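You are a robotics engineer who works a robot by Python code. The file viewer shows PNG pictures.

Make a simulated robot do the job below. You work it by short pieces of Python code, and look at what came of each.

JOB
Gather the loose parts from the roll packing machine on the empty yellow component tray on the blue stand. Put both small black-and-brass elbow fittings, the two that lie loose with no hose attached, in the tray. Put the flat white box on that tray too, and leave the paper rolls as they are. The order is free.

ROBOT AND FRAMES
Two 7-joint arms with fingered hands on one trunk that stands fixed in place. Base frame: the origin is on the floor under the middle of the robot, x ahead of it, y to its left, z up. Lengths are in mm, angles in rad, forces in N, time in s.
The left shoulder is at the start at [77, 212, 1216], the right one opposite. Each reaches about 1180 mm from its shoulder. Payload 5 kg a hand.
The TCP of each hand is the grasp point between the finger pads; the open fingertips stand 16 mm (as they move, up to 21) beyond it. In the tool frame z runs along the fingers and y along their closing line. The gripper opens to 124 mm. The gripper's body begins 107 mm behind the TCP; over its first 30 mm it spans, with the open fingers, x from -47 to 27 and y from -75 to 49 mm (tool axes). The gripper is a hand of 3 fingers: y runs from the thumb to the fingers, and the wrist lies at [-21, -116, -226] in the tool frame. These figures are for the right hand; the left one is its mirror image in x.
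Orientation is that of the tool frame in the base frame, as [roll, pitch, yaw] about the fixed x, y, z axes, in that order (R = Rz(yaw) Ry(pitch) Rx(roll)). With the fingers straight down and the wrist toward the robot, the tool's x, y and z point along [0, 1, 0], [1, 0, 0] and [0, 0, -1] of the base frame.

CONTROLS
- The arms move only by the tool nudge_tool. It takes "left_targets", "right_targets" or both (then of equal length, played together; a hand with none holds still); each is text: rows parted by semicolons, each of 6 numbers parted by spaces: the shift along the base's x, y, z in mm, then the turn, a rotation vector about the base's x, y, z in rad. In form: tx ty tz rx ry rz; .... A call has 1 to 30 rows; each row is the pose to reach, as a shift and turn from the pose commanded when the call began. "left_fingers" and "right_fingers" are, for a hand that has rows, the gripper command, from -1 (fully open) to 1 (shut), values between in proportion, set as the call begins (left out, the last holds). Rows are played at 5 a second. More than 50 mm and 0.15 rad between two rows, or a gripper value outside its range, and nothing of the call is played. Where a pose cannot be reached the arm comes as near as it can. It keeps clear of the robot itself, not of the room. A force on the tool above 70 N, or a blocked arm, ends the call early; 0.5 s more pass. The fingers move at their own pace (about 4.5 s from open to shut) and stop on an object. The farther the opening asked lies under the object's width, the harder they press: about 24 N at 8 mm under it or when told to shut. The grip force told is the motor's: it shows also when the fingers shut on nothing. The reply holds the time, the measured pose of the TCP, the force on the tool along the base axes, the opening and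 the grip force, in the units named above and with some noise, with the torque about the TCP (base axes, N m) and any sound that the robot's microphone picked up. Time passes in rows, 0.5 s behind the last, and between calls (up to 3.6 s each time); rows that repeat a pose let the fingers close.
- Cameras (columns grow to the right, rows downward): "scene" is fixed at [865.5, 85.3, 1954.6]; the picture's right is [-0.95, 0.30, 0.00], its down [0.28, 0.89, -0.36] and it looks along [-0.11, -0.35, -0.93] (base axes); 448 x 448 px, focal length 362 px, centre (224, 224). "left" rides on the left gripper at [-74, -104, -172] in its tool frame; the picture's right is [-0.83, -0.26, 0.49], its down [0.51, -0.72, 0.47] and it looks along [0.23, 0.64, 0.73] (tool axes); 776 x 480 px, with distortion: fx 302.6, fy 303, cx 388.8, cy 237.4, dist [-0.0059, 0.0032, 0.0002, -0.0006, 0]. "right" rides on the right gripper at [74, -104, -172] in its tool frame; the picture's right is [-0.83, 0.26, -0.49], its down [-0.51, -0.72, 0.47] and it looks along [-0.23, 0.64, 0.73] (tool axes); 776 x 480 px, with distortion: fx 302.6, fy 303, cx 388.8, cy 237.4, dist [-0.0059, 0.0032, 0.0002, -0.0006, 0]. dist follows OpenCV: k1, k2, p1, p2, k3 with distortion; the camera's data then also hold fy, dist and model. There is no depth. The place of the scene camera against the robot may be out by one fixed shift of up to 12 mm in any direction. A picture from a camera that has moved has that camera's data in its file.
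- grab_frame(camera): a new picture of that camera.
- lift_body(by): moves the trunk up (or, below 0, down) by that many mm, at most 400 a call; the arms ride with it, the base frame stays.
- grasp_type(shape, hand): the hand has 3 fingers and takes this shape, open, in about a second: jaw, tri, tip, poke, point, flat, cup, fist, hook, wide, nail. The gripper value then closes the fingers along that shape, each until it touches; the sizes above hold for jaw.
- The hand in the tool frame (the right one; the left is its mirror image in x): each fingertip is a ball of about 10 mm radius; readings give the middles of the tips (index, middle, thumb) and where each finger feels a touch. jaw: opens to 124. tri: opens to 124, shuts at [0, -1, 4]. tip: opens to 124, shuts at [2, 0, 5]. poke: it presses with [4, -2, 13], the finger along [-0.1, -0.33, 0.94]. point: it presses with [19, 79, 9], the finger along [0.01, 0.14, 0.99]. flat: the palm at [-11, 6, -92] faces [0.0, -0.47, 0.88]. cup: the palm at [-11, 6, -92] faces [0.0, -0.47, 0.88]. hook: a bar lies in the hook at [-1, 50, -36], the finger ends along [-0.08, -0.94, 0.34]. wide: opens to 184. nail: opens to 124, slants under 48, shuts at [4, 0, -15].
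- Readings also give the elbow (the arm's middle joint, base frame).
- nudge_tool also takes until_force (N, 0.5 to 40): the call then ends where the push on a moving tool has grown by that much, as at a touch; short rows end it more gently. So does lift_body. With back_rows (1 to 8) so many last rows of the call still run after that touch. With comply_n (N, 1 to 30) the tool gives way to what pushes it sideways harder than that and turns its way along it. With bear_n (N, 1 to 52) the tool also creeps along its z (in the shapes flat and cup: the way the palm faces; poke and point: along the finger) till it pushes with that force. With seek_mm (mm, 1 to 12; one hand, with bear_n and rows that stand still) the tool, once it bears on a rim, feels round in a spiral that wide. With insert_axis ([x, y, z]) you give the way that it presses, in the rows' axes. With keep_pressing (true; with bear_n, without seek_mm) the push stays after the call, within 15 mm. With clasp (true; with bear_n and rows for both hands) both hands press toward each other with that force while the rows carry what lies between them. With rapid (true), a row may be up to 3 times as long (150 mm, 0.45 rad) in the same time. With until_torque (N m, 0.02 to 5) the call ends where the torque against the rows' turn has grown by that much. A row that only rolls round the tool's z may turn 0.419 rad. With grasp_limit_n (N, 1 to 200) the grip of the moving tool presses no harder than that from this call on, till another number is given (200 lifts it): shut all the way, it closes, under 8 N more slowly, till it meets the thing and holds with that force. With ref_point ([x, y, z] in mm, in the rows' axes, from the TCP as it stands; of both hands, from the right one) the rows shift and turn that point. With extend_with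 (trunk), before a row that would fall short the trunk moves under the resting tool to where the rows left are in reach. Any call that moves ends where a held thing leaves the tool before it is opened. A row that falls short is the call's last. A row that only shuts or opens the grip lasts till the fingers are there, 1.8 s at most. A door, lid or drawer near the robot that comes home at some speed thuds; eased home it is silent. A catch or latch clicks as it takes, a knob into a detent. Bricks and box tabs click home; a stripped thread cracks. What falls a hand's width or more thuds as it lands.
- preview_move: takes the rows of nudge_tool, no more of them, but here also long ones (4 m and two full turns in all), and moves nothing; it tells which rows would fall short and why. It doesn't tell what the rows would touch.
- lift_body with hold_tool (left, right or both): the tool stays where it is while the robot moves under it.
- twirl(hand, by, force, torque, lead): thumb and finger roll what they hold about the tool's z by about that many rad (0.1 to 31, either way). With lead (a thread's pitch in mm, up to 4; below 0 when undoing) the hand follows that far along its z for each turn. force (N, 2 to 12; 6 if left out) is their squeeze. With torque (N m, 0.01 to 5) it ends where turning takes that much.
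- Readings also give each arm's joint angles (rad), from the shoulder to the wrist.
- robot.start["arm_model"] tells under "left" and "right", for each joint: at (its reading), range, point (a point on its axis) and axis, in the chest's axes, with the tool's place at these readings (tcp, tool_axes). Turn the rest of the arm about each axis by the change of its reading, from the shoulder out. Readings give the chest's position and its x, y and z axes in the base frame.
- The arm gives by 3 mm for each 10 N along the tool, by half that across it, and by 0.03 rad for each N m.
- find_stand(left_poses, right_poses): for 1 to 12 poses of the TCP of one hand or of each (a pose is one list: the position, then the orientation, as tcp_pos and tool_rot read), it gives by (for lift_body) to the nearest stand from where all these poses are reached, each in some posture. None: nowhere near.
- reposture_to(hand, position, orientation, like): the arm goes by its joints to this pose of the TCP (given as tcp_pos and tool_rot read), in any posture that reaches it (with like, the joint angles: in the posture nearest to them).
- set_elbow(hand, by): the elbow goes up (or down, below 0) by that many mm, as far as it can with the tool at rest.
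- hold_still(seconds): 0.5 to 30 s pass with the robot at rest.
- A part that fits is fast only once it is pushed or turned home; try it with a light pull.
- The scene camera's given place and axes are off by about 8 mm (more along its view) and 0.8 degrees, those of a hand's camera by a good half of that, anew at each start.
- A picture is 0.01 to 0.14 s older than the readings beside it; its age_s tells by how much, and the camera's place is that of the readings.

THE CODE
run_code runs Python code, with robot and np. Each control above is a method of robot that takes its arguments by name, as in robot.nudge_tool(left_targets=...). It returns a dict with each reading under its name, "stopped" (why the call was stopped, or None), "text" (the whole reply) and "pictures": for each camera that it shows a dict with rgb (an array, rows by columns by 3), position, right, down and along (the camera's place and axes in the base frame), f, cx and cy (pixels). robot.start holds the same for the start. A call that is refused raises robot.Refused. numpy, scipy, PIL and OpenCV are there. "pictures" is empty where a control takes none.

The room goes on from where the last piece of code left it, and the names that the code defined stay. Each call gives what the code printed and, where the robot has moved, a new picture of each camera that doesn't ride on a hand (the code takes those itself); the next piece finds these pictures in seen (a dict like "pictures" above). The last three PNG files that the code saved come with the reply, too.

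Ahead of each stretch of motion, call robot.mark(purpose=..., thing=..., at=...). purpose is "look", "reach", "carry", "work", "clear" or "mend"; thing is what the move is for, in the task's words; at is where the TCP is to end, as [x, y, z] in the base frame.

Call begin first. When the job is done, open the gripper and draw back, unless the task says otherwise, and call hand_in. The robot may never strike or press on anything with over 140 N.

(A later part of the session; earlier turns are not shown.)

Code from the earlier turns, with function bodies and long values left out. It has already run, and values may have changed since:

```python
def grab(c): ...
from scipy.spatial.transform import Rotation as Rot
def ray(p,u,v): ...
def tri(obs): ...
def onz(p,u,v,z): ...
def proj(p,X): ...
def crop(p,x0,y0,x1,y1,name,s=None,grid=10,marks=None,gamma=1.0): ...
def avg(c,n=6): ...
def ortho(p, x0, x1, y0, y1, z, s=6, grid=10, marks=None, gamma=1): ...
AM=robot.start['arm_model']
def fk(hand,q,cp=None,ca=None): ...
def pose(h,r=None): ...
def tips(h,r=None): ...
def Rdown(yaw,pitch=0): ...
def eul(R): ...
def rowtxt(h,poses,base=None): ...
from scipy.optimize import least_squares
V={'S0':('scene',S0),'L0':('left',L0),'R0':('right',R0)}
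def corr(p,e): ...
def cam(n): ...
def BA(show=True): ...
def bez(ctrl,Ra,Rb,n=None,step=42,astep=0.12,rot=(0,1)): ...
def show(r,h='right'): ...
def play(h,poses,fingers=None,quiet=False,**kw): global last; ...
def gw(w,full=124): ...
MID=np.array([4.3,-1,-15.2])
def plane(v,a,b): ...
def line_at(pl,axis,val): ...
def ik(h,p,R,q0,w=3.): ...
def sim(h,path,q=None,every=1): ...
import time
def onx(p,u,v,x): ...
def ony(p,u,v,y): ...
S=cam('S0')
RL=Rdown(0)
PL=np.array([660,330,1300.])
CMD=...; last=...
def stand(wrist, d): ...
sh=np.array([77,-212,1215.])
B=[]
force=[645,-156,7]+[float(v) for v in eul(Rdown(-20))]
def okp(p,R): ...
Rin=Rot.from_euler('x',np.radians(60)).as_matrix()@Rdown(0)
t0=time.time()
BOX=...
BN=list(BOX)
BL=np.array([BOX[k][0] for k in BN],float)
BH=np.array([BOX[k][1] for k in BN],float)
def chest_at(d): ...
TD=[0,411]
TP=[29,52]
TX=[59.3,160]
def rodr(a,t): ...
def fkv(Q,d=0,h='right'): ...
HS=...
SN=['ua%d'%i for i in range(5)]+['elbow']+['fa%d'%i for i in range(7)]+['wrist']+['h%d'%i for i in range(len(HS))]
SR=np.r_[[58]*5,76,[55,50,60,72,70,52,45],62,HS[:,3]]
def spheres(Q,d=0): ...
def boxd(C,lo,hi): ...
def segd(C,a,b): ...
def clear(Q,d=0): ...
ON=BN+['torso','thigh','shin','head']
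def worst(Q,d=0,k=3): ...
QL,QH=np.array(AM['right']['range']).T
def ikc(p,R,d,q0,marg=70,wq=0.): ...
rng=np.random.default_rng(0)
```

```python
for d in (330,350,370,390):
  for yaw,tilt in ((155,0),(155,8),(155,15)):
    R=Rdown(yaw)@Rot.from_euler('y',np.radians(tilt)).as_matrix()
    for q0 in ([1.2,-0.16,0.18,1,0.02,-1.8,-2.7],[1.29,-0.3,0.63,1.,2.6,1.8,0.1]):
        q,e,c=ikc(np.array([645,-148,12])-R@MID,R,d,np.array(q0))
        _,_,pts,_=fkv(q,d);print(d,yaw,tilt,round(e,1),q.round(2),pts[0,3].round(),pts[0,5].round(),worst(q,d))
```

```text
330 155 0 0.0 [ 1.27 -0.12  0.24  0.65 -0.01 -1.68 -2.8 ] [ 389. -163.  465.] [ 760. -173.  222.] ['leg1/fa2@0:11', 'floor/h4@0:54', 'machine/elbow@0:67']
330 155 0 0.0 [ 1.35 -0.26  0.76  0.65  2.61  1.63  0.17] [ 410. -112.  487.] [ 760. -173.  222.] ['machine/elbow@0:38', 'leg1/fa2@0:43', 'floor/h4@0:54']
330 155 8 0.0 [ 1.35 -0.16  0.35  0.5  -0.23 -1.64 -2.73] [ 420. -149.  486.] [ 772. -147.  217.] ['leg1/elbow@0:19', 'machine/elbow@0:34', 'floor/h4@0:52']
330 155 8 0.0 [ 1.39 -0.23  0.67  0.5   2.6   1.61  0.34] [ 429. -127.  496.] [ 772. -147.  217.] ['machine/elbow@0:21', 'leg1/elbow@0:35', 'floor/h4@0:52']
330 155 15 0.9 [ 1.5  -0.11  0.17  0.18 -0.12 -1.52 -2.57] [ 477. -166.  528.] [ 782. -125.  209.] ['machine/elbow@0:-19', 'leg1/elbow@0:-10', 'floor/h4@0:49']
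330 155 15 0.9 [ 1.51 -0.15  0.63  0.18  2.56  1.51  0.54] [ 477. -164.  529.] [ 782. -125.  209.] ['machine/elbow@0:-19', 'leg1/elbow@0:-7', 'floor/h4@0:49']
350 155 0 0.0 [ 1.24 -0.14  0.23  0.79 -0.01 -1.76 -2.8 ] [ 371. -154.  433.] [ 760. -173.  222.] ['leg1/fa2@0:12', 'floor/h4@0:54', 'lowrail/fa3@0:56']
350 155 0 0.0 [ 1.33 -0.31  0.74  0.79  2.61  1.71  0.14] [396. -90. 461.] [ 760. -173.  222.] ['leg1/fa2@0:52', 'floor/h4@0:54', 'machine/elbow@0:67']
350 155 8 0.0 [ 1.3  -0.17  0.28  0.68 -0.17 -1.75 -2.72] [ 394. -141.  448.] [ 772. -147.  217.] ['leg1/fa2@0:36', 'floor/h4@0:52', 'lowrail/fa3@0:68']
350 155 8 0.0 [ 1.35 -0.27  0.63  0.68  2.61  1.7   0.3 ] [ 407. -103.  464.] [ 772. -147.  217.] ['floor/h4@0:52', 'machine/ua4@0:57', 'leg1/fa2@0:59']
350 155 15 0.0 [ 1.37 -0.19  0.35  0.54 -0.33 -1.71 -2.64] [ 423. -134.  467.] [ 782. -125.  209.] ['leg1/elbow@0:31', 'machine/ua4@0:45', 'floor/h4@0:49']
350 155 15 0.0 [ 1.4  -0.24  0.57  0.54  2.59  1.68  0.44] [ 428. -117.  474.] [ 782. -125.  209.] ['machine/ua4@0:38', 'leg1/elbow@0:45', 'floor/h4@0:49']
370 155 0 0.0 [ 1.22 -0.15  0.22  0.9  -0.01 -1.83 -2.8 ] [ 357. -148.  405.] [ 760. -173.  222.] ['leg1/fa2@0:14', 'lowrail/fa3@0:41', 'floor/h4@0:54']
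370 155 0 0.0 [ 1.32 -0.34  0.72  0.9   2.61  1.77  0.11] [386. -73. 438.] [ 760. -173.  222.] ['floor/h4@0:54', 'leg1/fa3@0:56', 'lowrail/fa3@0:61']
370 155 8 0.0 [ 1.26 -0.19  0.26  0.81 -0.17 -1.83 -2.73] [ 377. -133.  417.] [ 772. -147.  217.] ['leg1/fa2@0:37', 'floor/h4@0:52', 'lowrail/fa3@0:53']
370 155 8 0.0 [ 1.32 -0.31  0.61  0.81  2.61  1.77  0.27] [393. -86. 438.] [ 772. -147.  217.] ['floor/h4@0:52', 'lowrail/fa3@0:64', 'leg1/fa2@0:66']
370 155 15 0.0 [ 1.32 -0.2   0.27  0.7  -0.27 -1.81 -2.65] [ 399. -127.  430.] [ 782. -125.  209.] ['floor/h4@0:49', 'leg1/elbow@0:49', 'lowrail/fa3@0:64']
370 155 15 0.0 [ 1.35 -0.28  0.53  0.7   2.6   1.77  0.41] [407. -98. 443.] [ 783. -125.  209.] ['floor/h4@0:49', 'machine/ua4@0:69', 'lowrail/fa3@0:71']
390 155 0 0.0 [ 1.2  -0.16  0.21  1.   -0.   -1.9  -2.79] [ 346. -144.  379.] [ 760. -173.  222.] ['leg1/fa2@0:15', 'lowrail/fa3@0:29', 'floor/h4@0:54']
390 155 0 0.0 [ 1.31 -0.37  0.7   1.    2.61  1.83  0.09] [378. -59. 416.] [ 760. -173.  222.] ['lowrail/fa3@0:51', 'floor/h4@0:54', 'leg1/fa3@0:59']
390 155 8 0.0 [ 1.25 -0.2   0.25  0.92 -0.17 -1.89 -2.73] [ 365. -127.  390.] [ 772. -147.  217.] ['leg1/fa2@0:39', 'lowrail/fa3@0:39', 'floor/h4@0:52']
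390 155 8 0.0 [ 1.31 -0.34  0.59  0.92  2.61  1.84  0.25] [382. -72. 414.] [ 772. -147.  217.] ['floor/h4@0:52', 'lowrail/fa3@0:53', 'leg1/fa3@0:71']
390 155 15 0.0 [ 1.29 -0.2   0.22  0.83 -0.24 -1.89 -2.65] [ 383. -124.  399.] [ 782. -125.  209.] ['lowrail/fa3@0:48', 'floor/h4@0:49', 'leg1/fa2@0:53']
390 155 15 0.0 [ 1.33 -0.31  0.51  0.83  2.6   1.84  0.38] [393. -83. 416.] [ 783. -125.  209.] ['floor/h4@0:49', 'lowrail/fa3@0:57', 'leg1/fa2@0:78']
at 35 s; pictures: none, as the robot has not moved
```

```python
def ikd(p,R,d,q0,w=3.):
    def f(q):
        a,B_,_,_=fkv(q,d);return np.r_[a[0]-p,300*Rot.from_matrix(B_[0]@R.T).as_rotvec(),w*(q-q0)]
    s=least_squares(f,np.clip(q0,QL+.031,QH-.031),bounds=(QL+.03,QH-.03));return s.x,np.linalg.norm(s.fun[:6])
DG=375
RG=Rdown(155)@Rot.from_euler('y',np.radians(8)).as_matrix();PG=np.array([645,-148,12])-RG@MID
qG,_,_=ikc(PG,RG,DG,np.array([1.32,-0.31,0.61,0.81,2.61,1.77,0.27]))
qH,_=ikd(PG+[0,0,50],RG,DG,qG);print(qG.round(2),qH.round(2),worst(qH,DG))
qN=np.array(last['right_joint angles'])
MARG=np.array([70]*len(BN)+[35]*4)
def lin(a,b,n=12): return a+(b-a)*np.linspace(0,1,n)[:,None]
def pen(Q,d): return np.maximum(0,MARG-clear(Q,d).min(1)).ravel()
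def lim(q): return 150*np.maximum(0,.25-np.minimum(q-QL,QH-q))
def dev(a,b,d):
    p=fkv(lin(a,b),d)[0];return segd(p,p[0],p[-1]).max(),min(p[0,2],p[-1,2])-p[:,2].min()
def same(a,da,b,db,ride):
    pa,Ra_,_,_=fkv(a,da);pb,Rb_,_,_=fkv(b,db)
    return np.r_[3*(pb[0]-pa[0]+[0,0,(db-da)*ride]),900*Rot.from_matrix(Rb_[0]@Ra_[0].T).as_rotvec()]
def desc(q,d):
    p,R,pts,_=fkv(q,d);return '%s tcp %s z %s el %s wr %s'%(q.round(2),p[0].round(),R[0][:,2].round(2),pts[0,3].round(),pts[0,5].round())
def solve1(ride,x0):
    # one trunk move: qN-a-b | c-e-qH
    def f(x):
        a,b,c,e=x.reshape(4,7);r=[]
        for u,v,d in ((qN,a,0),(a,b,0),(c,e,DG),(e,qH,DG)): r+=[.5*pen(lin(u,v),d),12*(v-u)]
        for u,v in ((qN,a),(a,b)): r.append(np.maximum(0,np.array(dev(u,v,0))-[170,30]))
        r+=[.5*pen((b+c)/2,DG/2),same(b,0,c,DG,ride),20*(c-b)]+[lim(q) for q in (a,b,c,e)]
        return np.concatenate(r)
    s=least_squares(f,x0,bounds=(np.tile(QL,4)+.02,np.tile(QH,4)-.02),max_nfev=60);a,b,c,e=s.x.reshape(4,7)
    print('ride',ride,'cost',round(s.cost))
    for u,v,d in ((qN,a,0),(a,b,0),(c,c,DG),(c,e,DG),(e,qH,DG)): print(' ',desc(v,d),worst(lin(u,v,25),d),np.round(dev(u,v,d)))
    return s.x
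t0=time.time()
a0=[0.8,1.2,-1.3,2.2,2.3,0,0]
x1=solve1(1,np.r_[a0,[0.5,0.2,-0.8,2.1,2.5,1.2,0.5],[0.8,0.2,-0.8,2.2,2.5,1.2,0.5],[0.9,0,-0.3,1.7,2.5,1.2,0.5]])
x0_=solve1(0,np.r_[a0,[0.6,0.,-0.3,1.0,2.5,0.5,0.5],[0.7,0.1,-0.3,2.,2.5,1.0,0.5],[0.9,0,-0.1,1.6,2.5,1.2,0.5]])
print(time.time()-t0)
```

```text
[ 1.32 -0.32  0.6   0.84  2.61  1.79  0.26] [ 1.28 -0.37  0.57  1.04  2.59  1.92  0.22] ['leg1/fa3@0:74', 'lowrail/h6@0:77', 'torso/ua0@0:78']
ride 1 cost 6252
  [ 1.8   2.14 -1.92  2.38  2.03 -1.38 -0.57] tcp [  91. -407.  883.] z [-0.8   0.18 -0.58] el [-148. -633. 1265.] wr [ 226. -552. 1042.] ['toprail/h6@12:-18', 'duct/h3@8:22', 'bin/h7@23:39'] [191.   0.]
  [ 1.03  0.03 -1.81  2.29  2.66  0.25  1.19] tcp [  64.  382. 1094.] z [-0.05  0.57  0.82] el [ 310. -190.  796.] wr [109. 163. 973.] ['table/elbow@21:14', 'bin/elbow@18:26', 'torso/wrist@24:30'] [177.  43.]
code42:45: RuntimeWarning: invalid value encountered in divide
  a=np.array(a,float);b=np.array(b,float);t=np.clip((C-a)@(b-a)/((b-a)@(b-a)),0,1);return np.linalg.norm(C-a-t[...,None]*(b-a),axis=-1)
  [ 1.3  -0.06 -1.96  2.29  2.53  0.38  1.17] tcp [ 64. 383. 718.] z [-0.05  0.56  0.82] el [ 348. -150.  395.] wr [109. 163. 598.] ['thigh/fa2@0:27', 'shin/fa2@0:27', 'torso/wrist@0:30'] [nan  0.]
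  [ 1.17  0.03 -1.    1.39  2.62  1.54  0.79] tcp [762.  54. 184.] z [ 0.95 -0.13 -0.27] el [ 323. -197.  382.] wr [581. 159. 328.] ['thigh/fa2@0:27', 'shin/fa2@0:27', 'torso/wrist@0:30'] [241.   0.]
  [ 1.28 -0.37  0.57  1.04  2.59  1.92  0.22] tcp [ 645. -146.   46.] z [-0.06 -0.13 -0.99] el [370. -57. 430.] wr [ 772. -147.  267.] ['thigh/elbow@1:62', 'shin/elbow@1:62', 'lowrail/fa4@0:66'] [163.   0.]
ride 0 cost 9027
  [ 1.92  2.12 -2.02  2.48  1.81 -1.78 -0.31] tcp [  20. -429.  918.] z [-0.95 -0.14 -0.29] el [-146. -637. 1233.] wr [ 230. -499. 1044.] ['toprail/h6@11:-16', 'duct/h3@7:14', 'bin/h7@23:46'] [183.   0.]
  [ 1.05  0.07 -1.97  1.89  2.5   1.13  0.21] tcp [247. 409. 713.] z [ 0.04  1.   -0.08] el [ 313. -212.  797.] wr [130. 191. 776.] ['table/elbow@21:13', 'toprail/elbow@19:31', 'bin/elbow@19:34'] [173.  37.]
  [ 1.2  -0.35 -1.71  2.38  2.67  1.81 -0.53] tcp [247. 410. 711.] z [ 0.04  1.   -0.07] el [302. -14. 420.] wr [131. 193. 773.] ['torso/wrist@0:-3', 'thigh/elbow@0:32', 'shin/elbow@0:32'] [nan  0.]
  [ 1.27 -0.16 -1.54  1.42  2.46  1.76 -0.23] tcp [599. 335. 266.] z [ 0.73  0.42 -0.54] el [ 346. -103.  404.] wr [371. 339. 379.] ['torso/wrist@0:-3', 'thigh/elbow@1:32', 'shin/elbow@1:32'] [76.  0.]
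  [ 1.28 -0.37  0.57  1.04  2.59  1.92  0.22] tcp [ 645. -146.   46.] z [-0.06 -0.13 -0.99] el [370. -57. 430.] wr [ 772. -147.  267.] ['thigh/elbow@0:56', 'shin/elbow@0:56', 'machine/wrist@10:67'] [238.   0.]
13.449977159500122
at 35 s; pictures: none, as the robot has not moved
```

```python
pl=[plane('S0',(314,190.5),(432.5,153.5)),plane('R0',(0,429),(88,340))]
print('table near edge',line_at(pl,0,400),line_at(pl,0,0))
pl=[plane('S0',(199,0),(260,142)),plane('R0',(265,382),(488,479))]
print('table far edge',line_at(pl,1,-600),line_at(pl,1,-800))
for uv in [(363,138),(403,124),(334.5,93)]: print('bin base',onz(S,*uv,750))
for uv in [(361.5,128),(408.5,116),(379,68),(337,81)]: print('bin top',[onz(S,*uv,z) for z in (800,830,860)])
q8=np.array([-1.038, 2.354, 1.244, 1.18, 2.531, -1.084, -1.47]);_,_,pts,axs=fkv(q8)
print(axs[0,3],pts[0].round())
crop(cam('S8'),150,20,448,220,'a.png',s=5,marks=proj(cam('S8'),list(pts[0])+[pts[0,3]+axs[0,3]*k for k in (-60,60)]))
q5=np.array([-0.52, 2.241, 0.374, 1.576, 1.459, -0.264, 0.705]);_,_,pts,axs=fkv(qN)
crop(cam('S16'),170,0,448,150,'b.png',s=5,marks=proj(cam('S16'),list(pts[0])+[pts[0,3]+axs[0,3]*k for k in (-60,60)]))
crop(cam('R0'),0,230,180,440,'c.png',s=5,gamma=.6)
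```

```text
table near edge (array([ 400. , -342.9,  831.4]), array([0., 0.])) (array([   0. , -340. ,  840.5]), array([ 0., -0.]))
table far edge (array([ 517.4, -600. ,  832.8]), array([-0.,  0.])) (array([ 516.8, -800. ,  832.2]), array([-0.,  0.]))
bin base [ 103.3 -523.3  750. ]
bin base [ -76.1 -532.   750. ]
bin base [ 117.  -759.2  750. ]
bin top [array([ 120.6, -540.2,  800. ]), array([ 140.1, -523.9,  830. ]), array([ 159.6, -507.6,  860. ])]
bin top [array([ -74.5, -532.5,  800. ]), array([ -50. , -516.4,  830. ]), array([ -25.5, -500.3,  860. ])]
bin top [array([ -76.4, -782. ,  800. ]), array([ -51.9, -759.4,  830. ]), array([ -27.3, -736.8,  860. ])]
bin top [array([ 113.7, -775.7,  800. ]), array([ 133.3, -753.3,  830. ]), array([ 153. , -730.8,  860. ])]
[0.20234135 0.22651563 0.95275844] [[  77. -129. 1215.]
 [  77. -212. 1215.]
 [ 178. -314. 1218.]
 [ 439. -527. 1213.]
 [ 579. -511. 1179.]
 [ 849. -406. 1097.]
 [ 851. -368. 1058.]]
at 35 s; pictures: a.png, b.png, c.png
```

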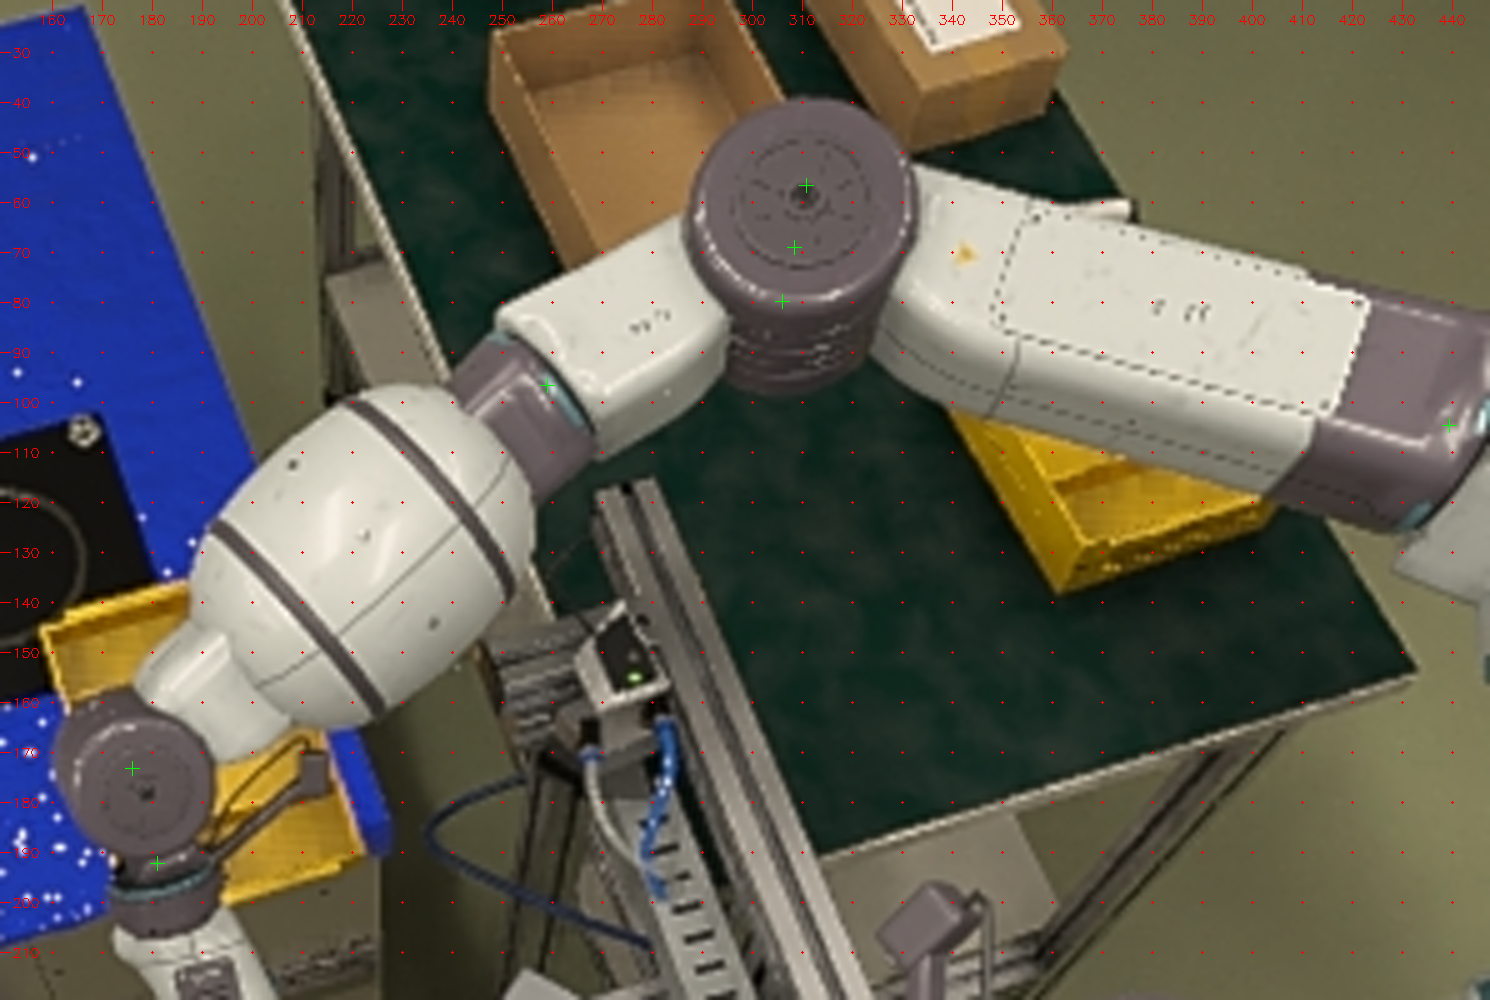

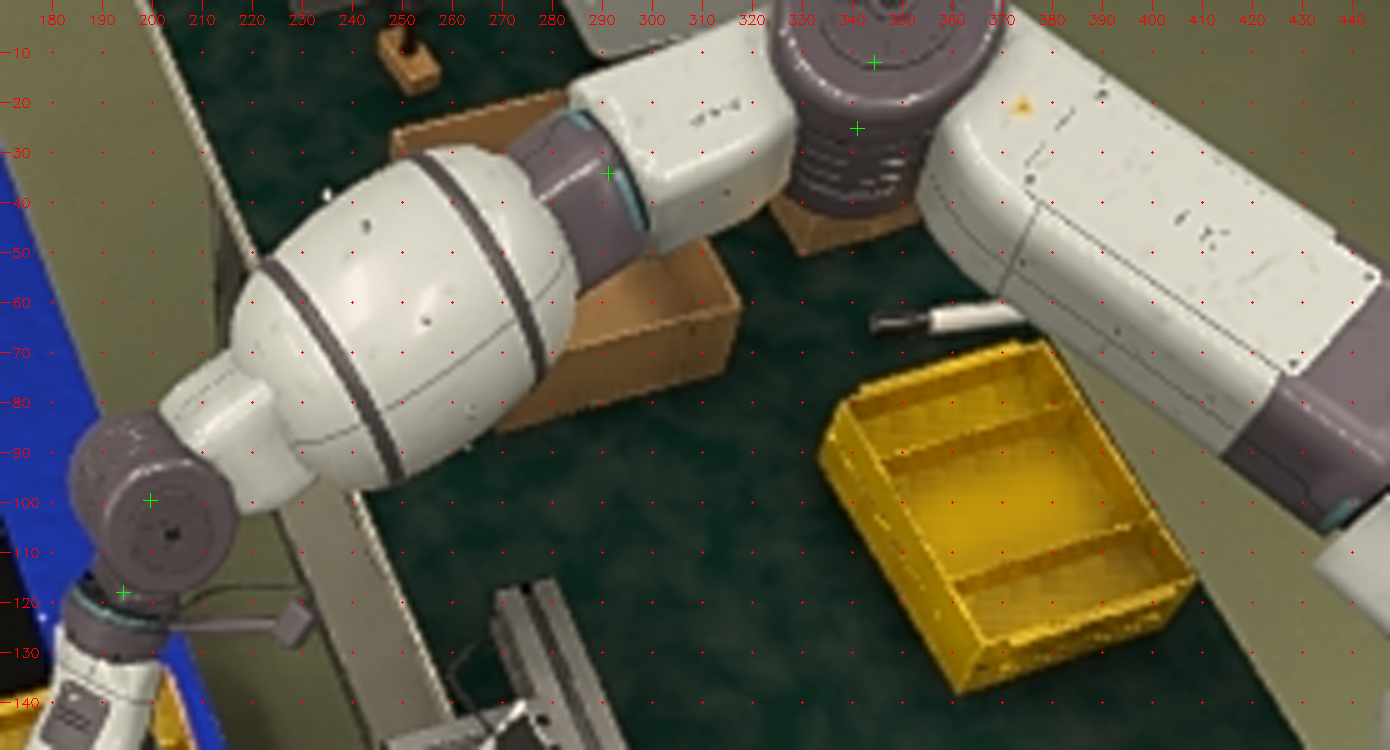

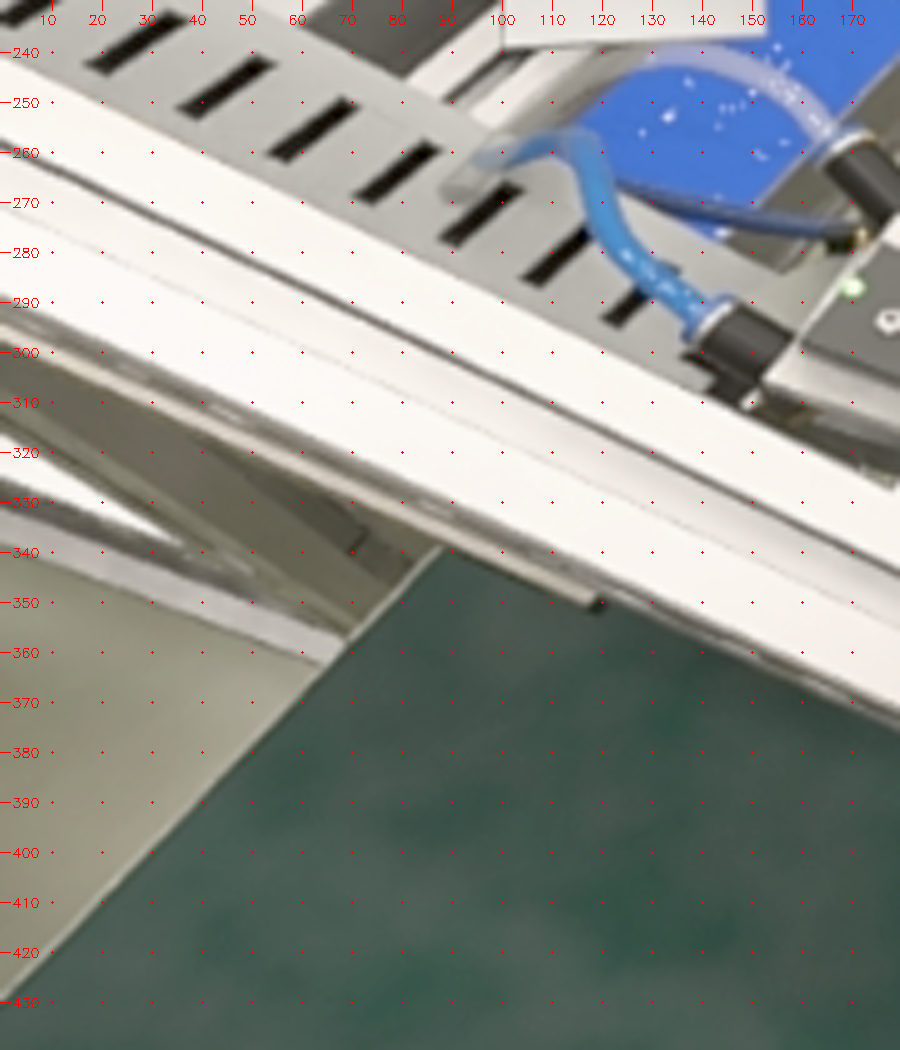

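```python
BOX.update({'table':([-55,-1600,0],[520,-340,836]),'bin':([0,-720,830],[205,-470,920]),'carton':([0,-1200,830],[470,-720,950]),'toprail':([462,-575,900],[510,900,988]),'unknown':([-500,560,0],[1000,900,1000])})
BN=list(BOX);BL=np.array([BOX[k][0] for k in BN],float);BH=np.array([BOX[k][1] for k in BN],float);ON=BN+['torso','thigh','shin','head']
MARG=np.array([70]*len(BN)+[40]*4);MARG[BN.index('unknown')]=20
TD=[-153,0,411];TP=[18,29,52];TX=[15,59.3,160]
SR=np.r_[[56]*5,74,[54,45,62,72,68,48,44],60,HS[:,3]]
def spheres(Q,d=0):
    p,R,pts,axs=fkv(Q,d);s,e,f5,w=pts[:,1],pts[:,3],pts[:,4],pts[:,5];u=(pts[:,2]-s);u/=np.linalg.norm(u,axis=1)[:,None]
    C=[s+u*f for f in (120,190,260,330,400)]+[e]+[(e+f5)/2,f5]+[f5+(w-f5)*f for f in (.22,.42,.6,.76,.86)]+[w]+[p+R@x[:3] for x in HS]
    return np.stack(C,1)
def segd(C,a,b):
    a=np.array(a,float);b=np.array(b,float);t=np.clip((C-a)@(b-a)/((b-a)@(b-a)+1e-9),0,1);return np.linalg.norm(C-a-t[...,None]*(b-a),axis=-1)
def ride(q,da,db,n=6,k=1):
    p,R,_,_=fkv(q,da);out=[]
    for d in np.linspace(da,db,n+1)[1:]:
        q,e=ikd(p[0]-[0,0,(d-da)*k],R[0],d,q);out.append((q,d))
    return out
DU=-145
qU=ride(qN,0,DU)[-1][0];print(desc(qU,DU))
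def solve2(x0,qU,DU,na=2):
    def f(x):
        X=x.reshape(-1,7);A=[qU]+list(X[:na]);c,e=X[na:];b=A[-1];r=[]
        for u,v in zip(A[:-1],A[1:]): r+=[.7*pen(lin(u,v,14),DU),14*(v-u),np.maximum(0,np.array(dev(u,v,DU))-[160,25])]
        for u,v in ((c,e),(e,qH)): r+=[.7*pen(lin(u,v),DG),14*(v-u)]
        for t in (.25,.5,.75): r.append(pen(b+(c-b)*t,DU+(DG-DU)*t))
        r+=[same(b,DU,c,DG,1),30*(c-b)]+[lim(q) for q in X]+[[100*max(0,.6-q[5]) for q in (b,c,e)]]
        return np.concatenate(r)
    n=len(x0)//7
    s=least_squares(f,x0,bounds=(np.tile(QL,n)+.02,np.tile(QH,n)-.02),max_nfev=100);X=s.x.reshape(-1,7);A=[qU]+list(X[:na]);c,e=X[na:]
    print('cost',round(s.cost))
    for u,v,d in [(u,v,DU) for u,v in zip(A[:-1],A[1:])]+[(c,c,DG),(c,e,DG),(e,qH,DG)]: print(' ',desc(v,d),worst(lin(u,v,25),d),np.round(dev(u,v,d)))
    return X
X2=solve2(np.r_[[0.7,1.3,-0.9,1.7,2.3,0.1,0],[0.9,0.0,-1.5,1.5,2.5,0.7,0.5],[1.25,-0.1,-1.4,1.6,2.5,0.7,0.5],[1.2,-0.15,-0.4,1.35,2.5,0.9,0.4]],qU,DU)
```

```text
[-0.99  2.11  0.96  1.25  2.35 -0.73 -0.84] tcp [ 803. -492. 1060.] z [ 0.01  0.03 -1.  ] el [ 302. -609. 1413.] wr [ 724. -587. 1282.]
cost 2840
  [ 0.94  1.52 -1.28  2.36  0.78  1.2  -0.22] tcp [ 403. -180. 1257.] z [0.57 0.8  0.16] el [  79. -688. 1321.] wr [ 334. -386. 1123.] ['duct/h5@16:62', 'toprail/h10@17:85', 'duct2/h5@18:99'] [155.   0.]
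  [ 1.   -0.09 -2.04  1.87  1.61  1.    0.24] tcp [ 110.  451. 1096.] z [-0.34  0.88  0.34] el [ 318. -140.  982.] wr [ 86. 237. 961.] ['bin/elbow@14:60', 'toprail/wrist@6:61', 'machine/wrist@7:73'] [161.  27.]
  [ 1.29 -0.12 -2.09  1.88  1.51  0.96  0.05] tcp [110. 452. 576.] z [-0.34  0.88  0.34] el [ 338. -124.  396.] wr [ 86. 238. 441.] ['shin/fa0@0:34', 'thigh/fa0@0:34', 'table/ua0@0:86'] [0. 0.]
  [ 1.22 -0.05 -1.06  1.32  2.21  1.41  0.18] tcp [822. 155. 284.] z [ 0.95  0.24 -0.17] el [ 345. -159.  393.] wr [582. 212. 344.] ['shin/fa0@0:34', 'thigh/fa0@0:34', 'machine/h6@8:64'] [161.   0.]
  [ 1.28 -0.37  0.57  1.04  2.59  1.92  0.22] tcp [ 645. -146.   46.] z [-0.06 -0.13 -0.99] el [370. -57. 430.] wr [ 772. -147.  267.] ['shin/ua4@13:62', 'thigh/ua4@13:62', 'lowrail/fa3@0:67'] [189.   0.]
at 35 s; pictures: none, as the robot has not moved
```

```python
def both(r):
    print('t',r['time_s'],'stopped',r['stopped'])
    for k in ('left_tcp_pos','left_tool_rot','left_joint angles','left_elbow','right_tcp_pos','right_tool_rot','right_ft_force','right_gripper_width','right_touch','right_joint angles','right_elbow','trunk travel left (down, up)','chest position','chest axes','heard'):
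        if k in r: print('  ',k,r[k])
pathL=bez([CMD['left'][0],[730,130,1305],PL],CMD['left'][1],RL)
robot.mark(purpose='mend',thing='fallen elbow fitting: left hand out of the way',at=list(PL))
play('left',pathL,quiet=True)
robot.mark(purpose='mend',thing='fallen elbow fitting',at=[803,-491,1059])
last=robot.lift_body(by=145,hold_tool='left');both(last)
CMD={h:pose(h) for h in CMD}
V['S17']=('scene',avg('scene',6));V['L17']=('left',avg('left',6));V['R17']=('right',avg('right',6))
crop(cam('R17'),0,0,776,480,'a.png',s=2,grid=50,gamma=.8)
crop(cam('L17'),0,0,776,480,'b.png',s=2,grid=50,gamma=.8)
crop(cam('S17'),224,180,448,448,'c.png',s=5,grid=20,gamma=.7)
```

```text
t 40.6 stopped None
   left_tcp_pos [659.7, 326.7, 1294.8]
   left_tool_rot [-3.139, -0.002, 1.571]
   left_joint angles [1.782, 1.159, -1.307, 1.965, -1.89, 1.405, -2.339]
   left_elbow [235.8, 633.9, 1393.4]
   right_tcp_pos [802.0, -491.0, 1055.9]
   right_tool_rot [3.116, -0.021, 2.247]
   right_ft_force [-0.8, 0.4, -0.3]
   right_gripper_width 0.3
   right_joint angles [-1.169, 2.183, 0.897, 1.15, 2.489, -0.726, -0.934]
   right_elbow [306.8, -587.7, 1422.0]
   trunk travel left (down, up) [-555.0, 8.0]
   chest position [-8.4, 0.2, 1376.4]
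   chest axes [[0.9882, 0.0001, -0.153], [0.0, 1.0, 0.0002], [0.153, -0.0002, 0.9882]]
at 41 s; pictures: scene, a.png, b.png, c.png
```

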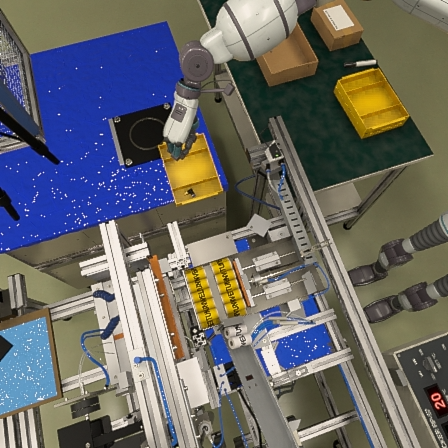

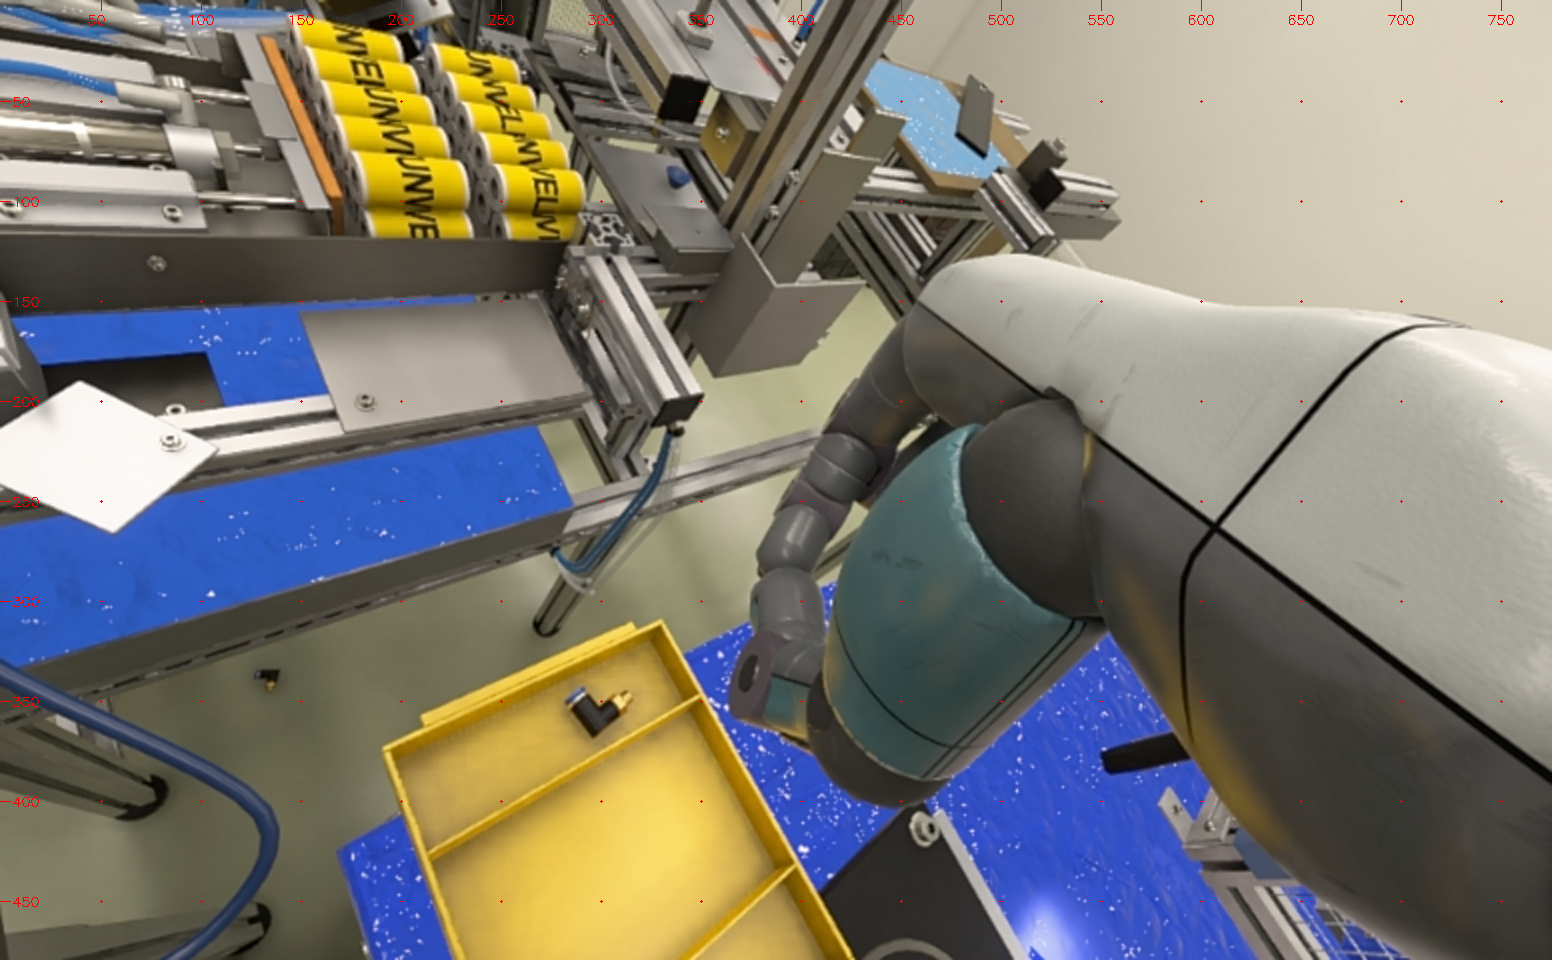

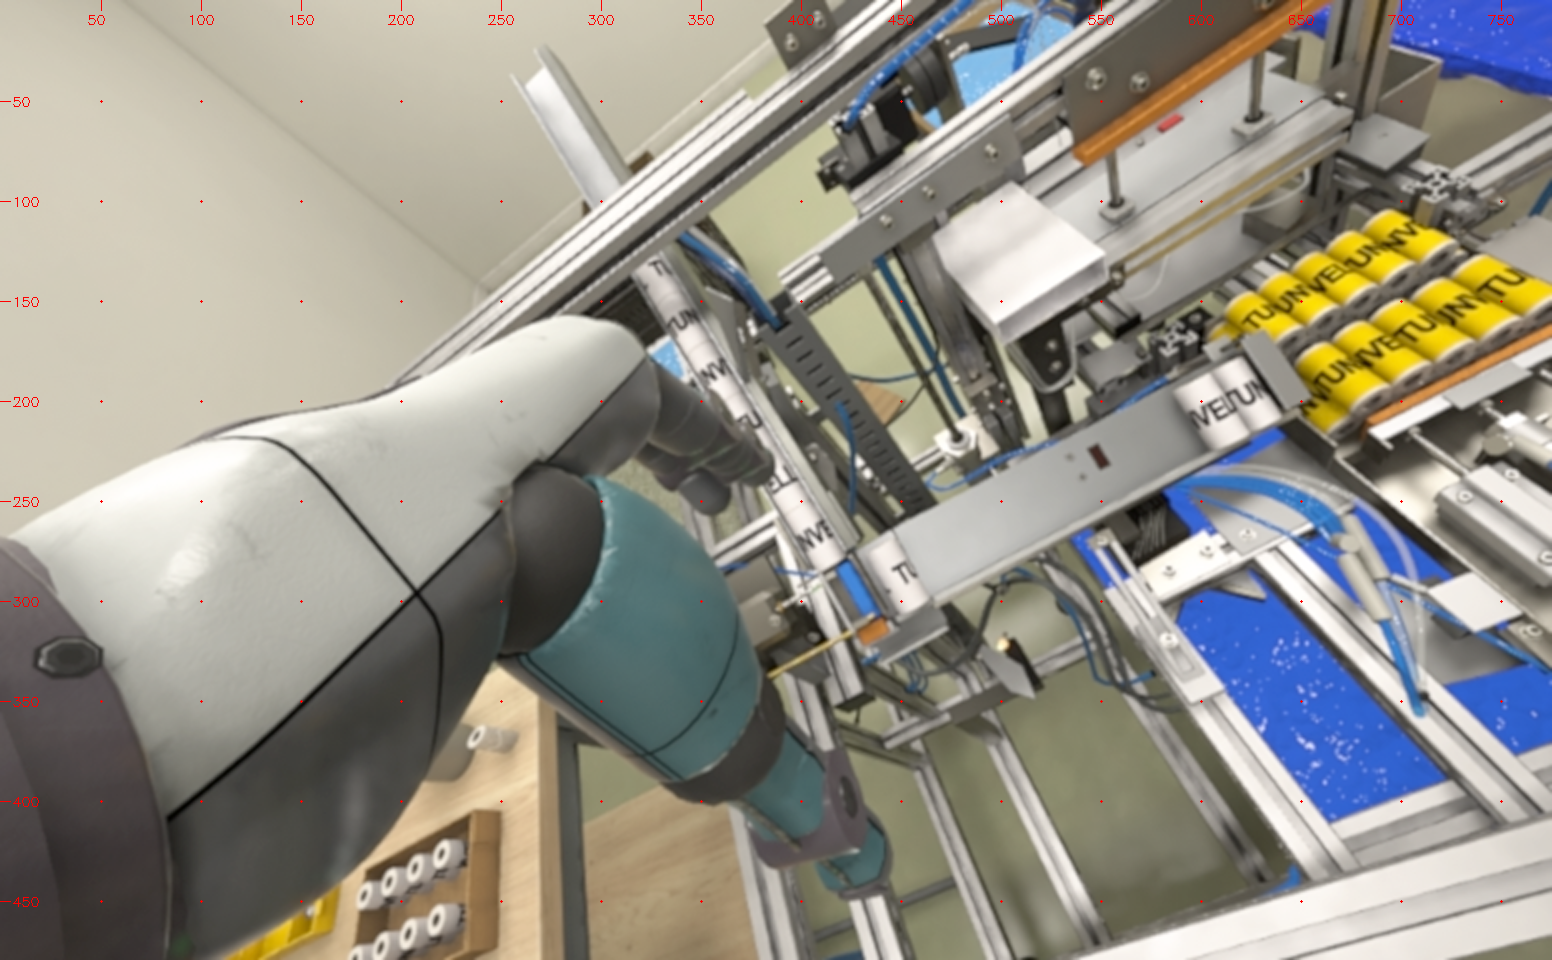

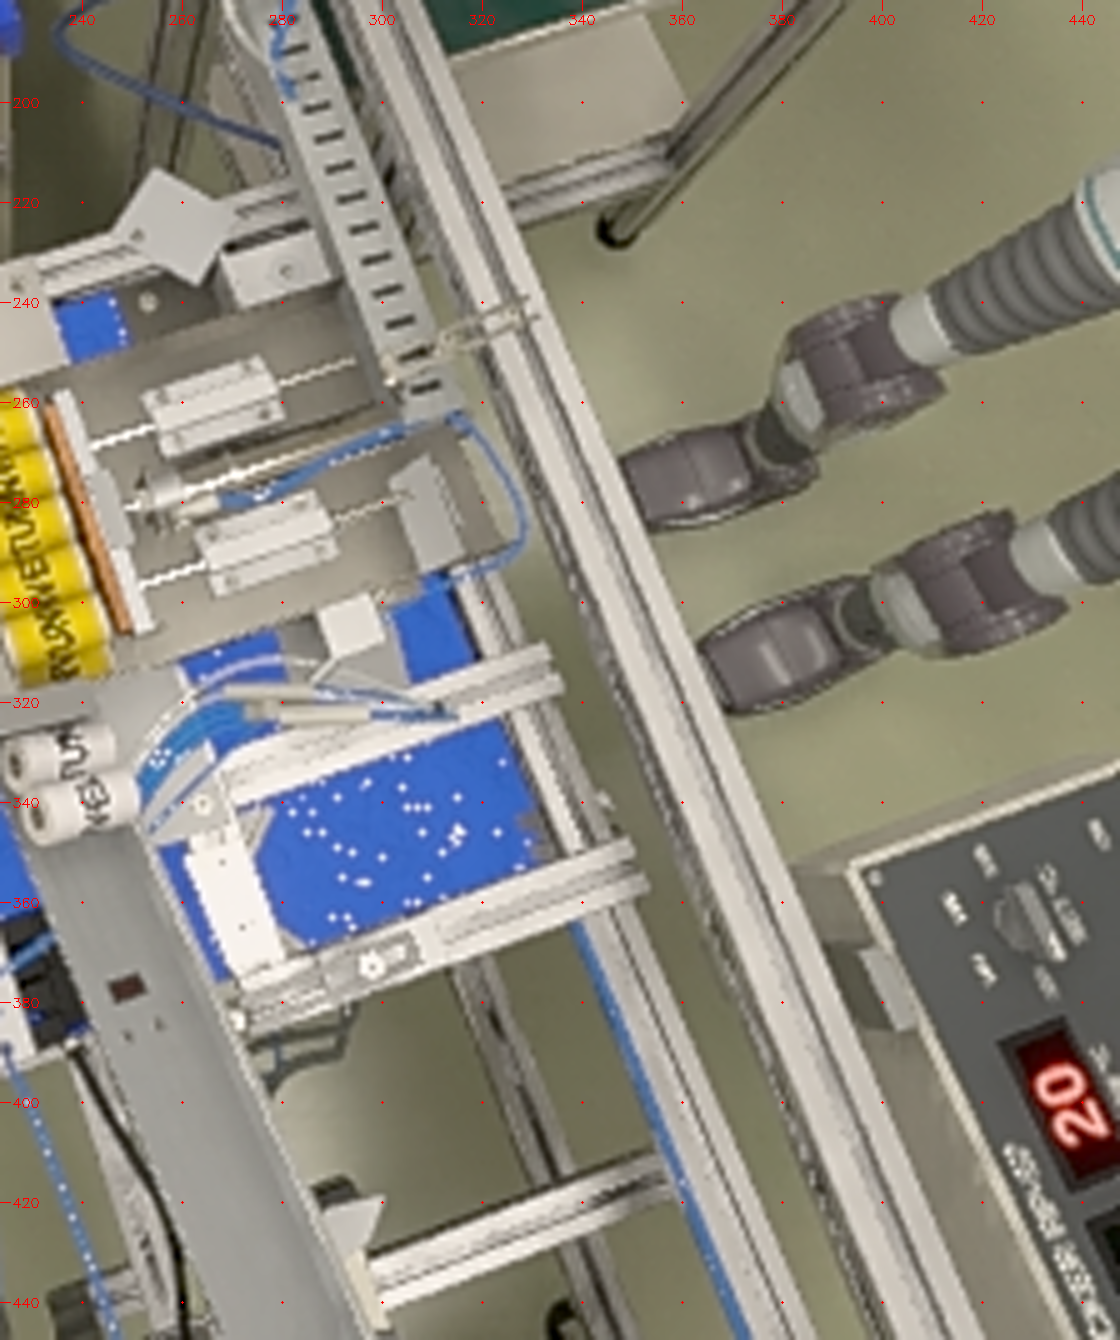

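```python
S=cam('S17')
for uv in [(393.5,352),(447,333),(382,352),(447,329),(440,447)]: print(uv,[onz(S,*uv,z) for z in (500,700,850,1000,1100)])
print('toes',onz(S,348,277,30),onz(S,364,315,30),'knees',onz(S,396,252,520),onz(S,418,297,520))
print('floor fitting',tri([(cam('R16'),126.7,328.7),(cam('R17'),135,342.5)]))
crop(S,360,310,448,448,'a.png',s=9,gamma=.7)
crop(cam('L17'),420,40,600,220,'b.png',s=7)
crop(cam('R17'),0,300,170,480,'c.png',s=6,gamma=.6)
```

```text
(393.5, 352) [array([259.6, 250. , 500. ]), array([343.6, 227.7, 700. ]), array([406.5, 211.1, 850. ]), array([ 469.5,  194.4, 1000. ]), array([ 511.5,  183.3, 1100. ])]
(447, 333) [array([ 32.3, 252.9, 500. ]), array([147.5, 230.2, 700. ]), array([233.9, 213.3, 850. ]), array([ 320.3,  196.3, 1000. ]), array([ 377.9,  185. , 1100. ])]
(382, 352) [array([300.8, 236.3, 500. ]), array([379.1, 216. , 700. ]), array([437.8, 200.7, 850. ]), array([ 496.5,  185.4, 1000. ]), array([ 535.7,  175.3, 1100. ])]
(447, 329) [array([ 24.5, 239.8, 500. ]), array([140.8, 219. , 700. ]), array([228. , 203.3, 850. ]), array([ 315.2,  187.7, 1000. ]), array([ 373.3,  177.3, 1100. ])]
(440, 447) [array([254.2, 579.4, 500. ]), array([338.9, 511.9, 700. ]), array([402.5, 461.3, 850. ]), array([ 466. ,  410.7, 1000. ]), array([ 508.3,  376.9, 1100. ])]
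toes [ 113.6 -115.9   30. ] [121.3  92.1  30. ] knees [ 74.6 -96.6 520. ] [ 80.4  95.3 520. ]
floor fitting (array([ 646.5, -163.5,   -4.4]), [1.4, 1.4])
at 41 s; pictures: a.png, b.png, c.png
```

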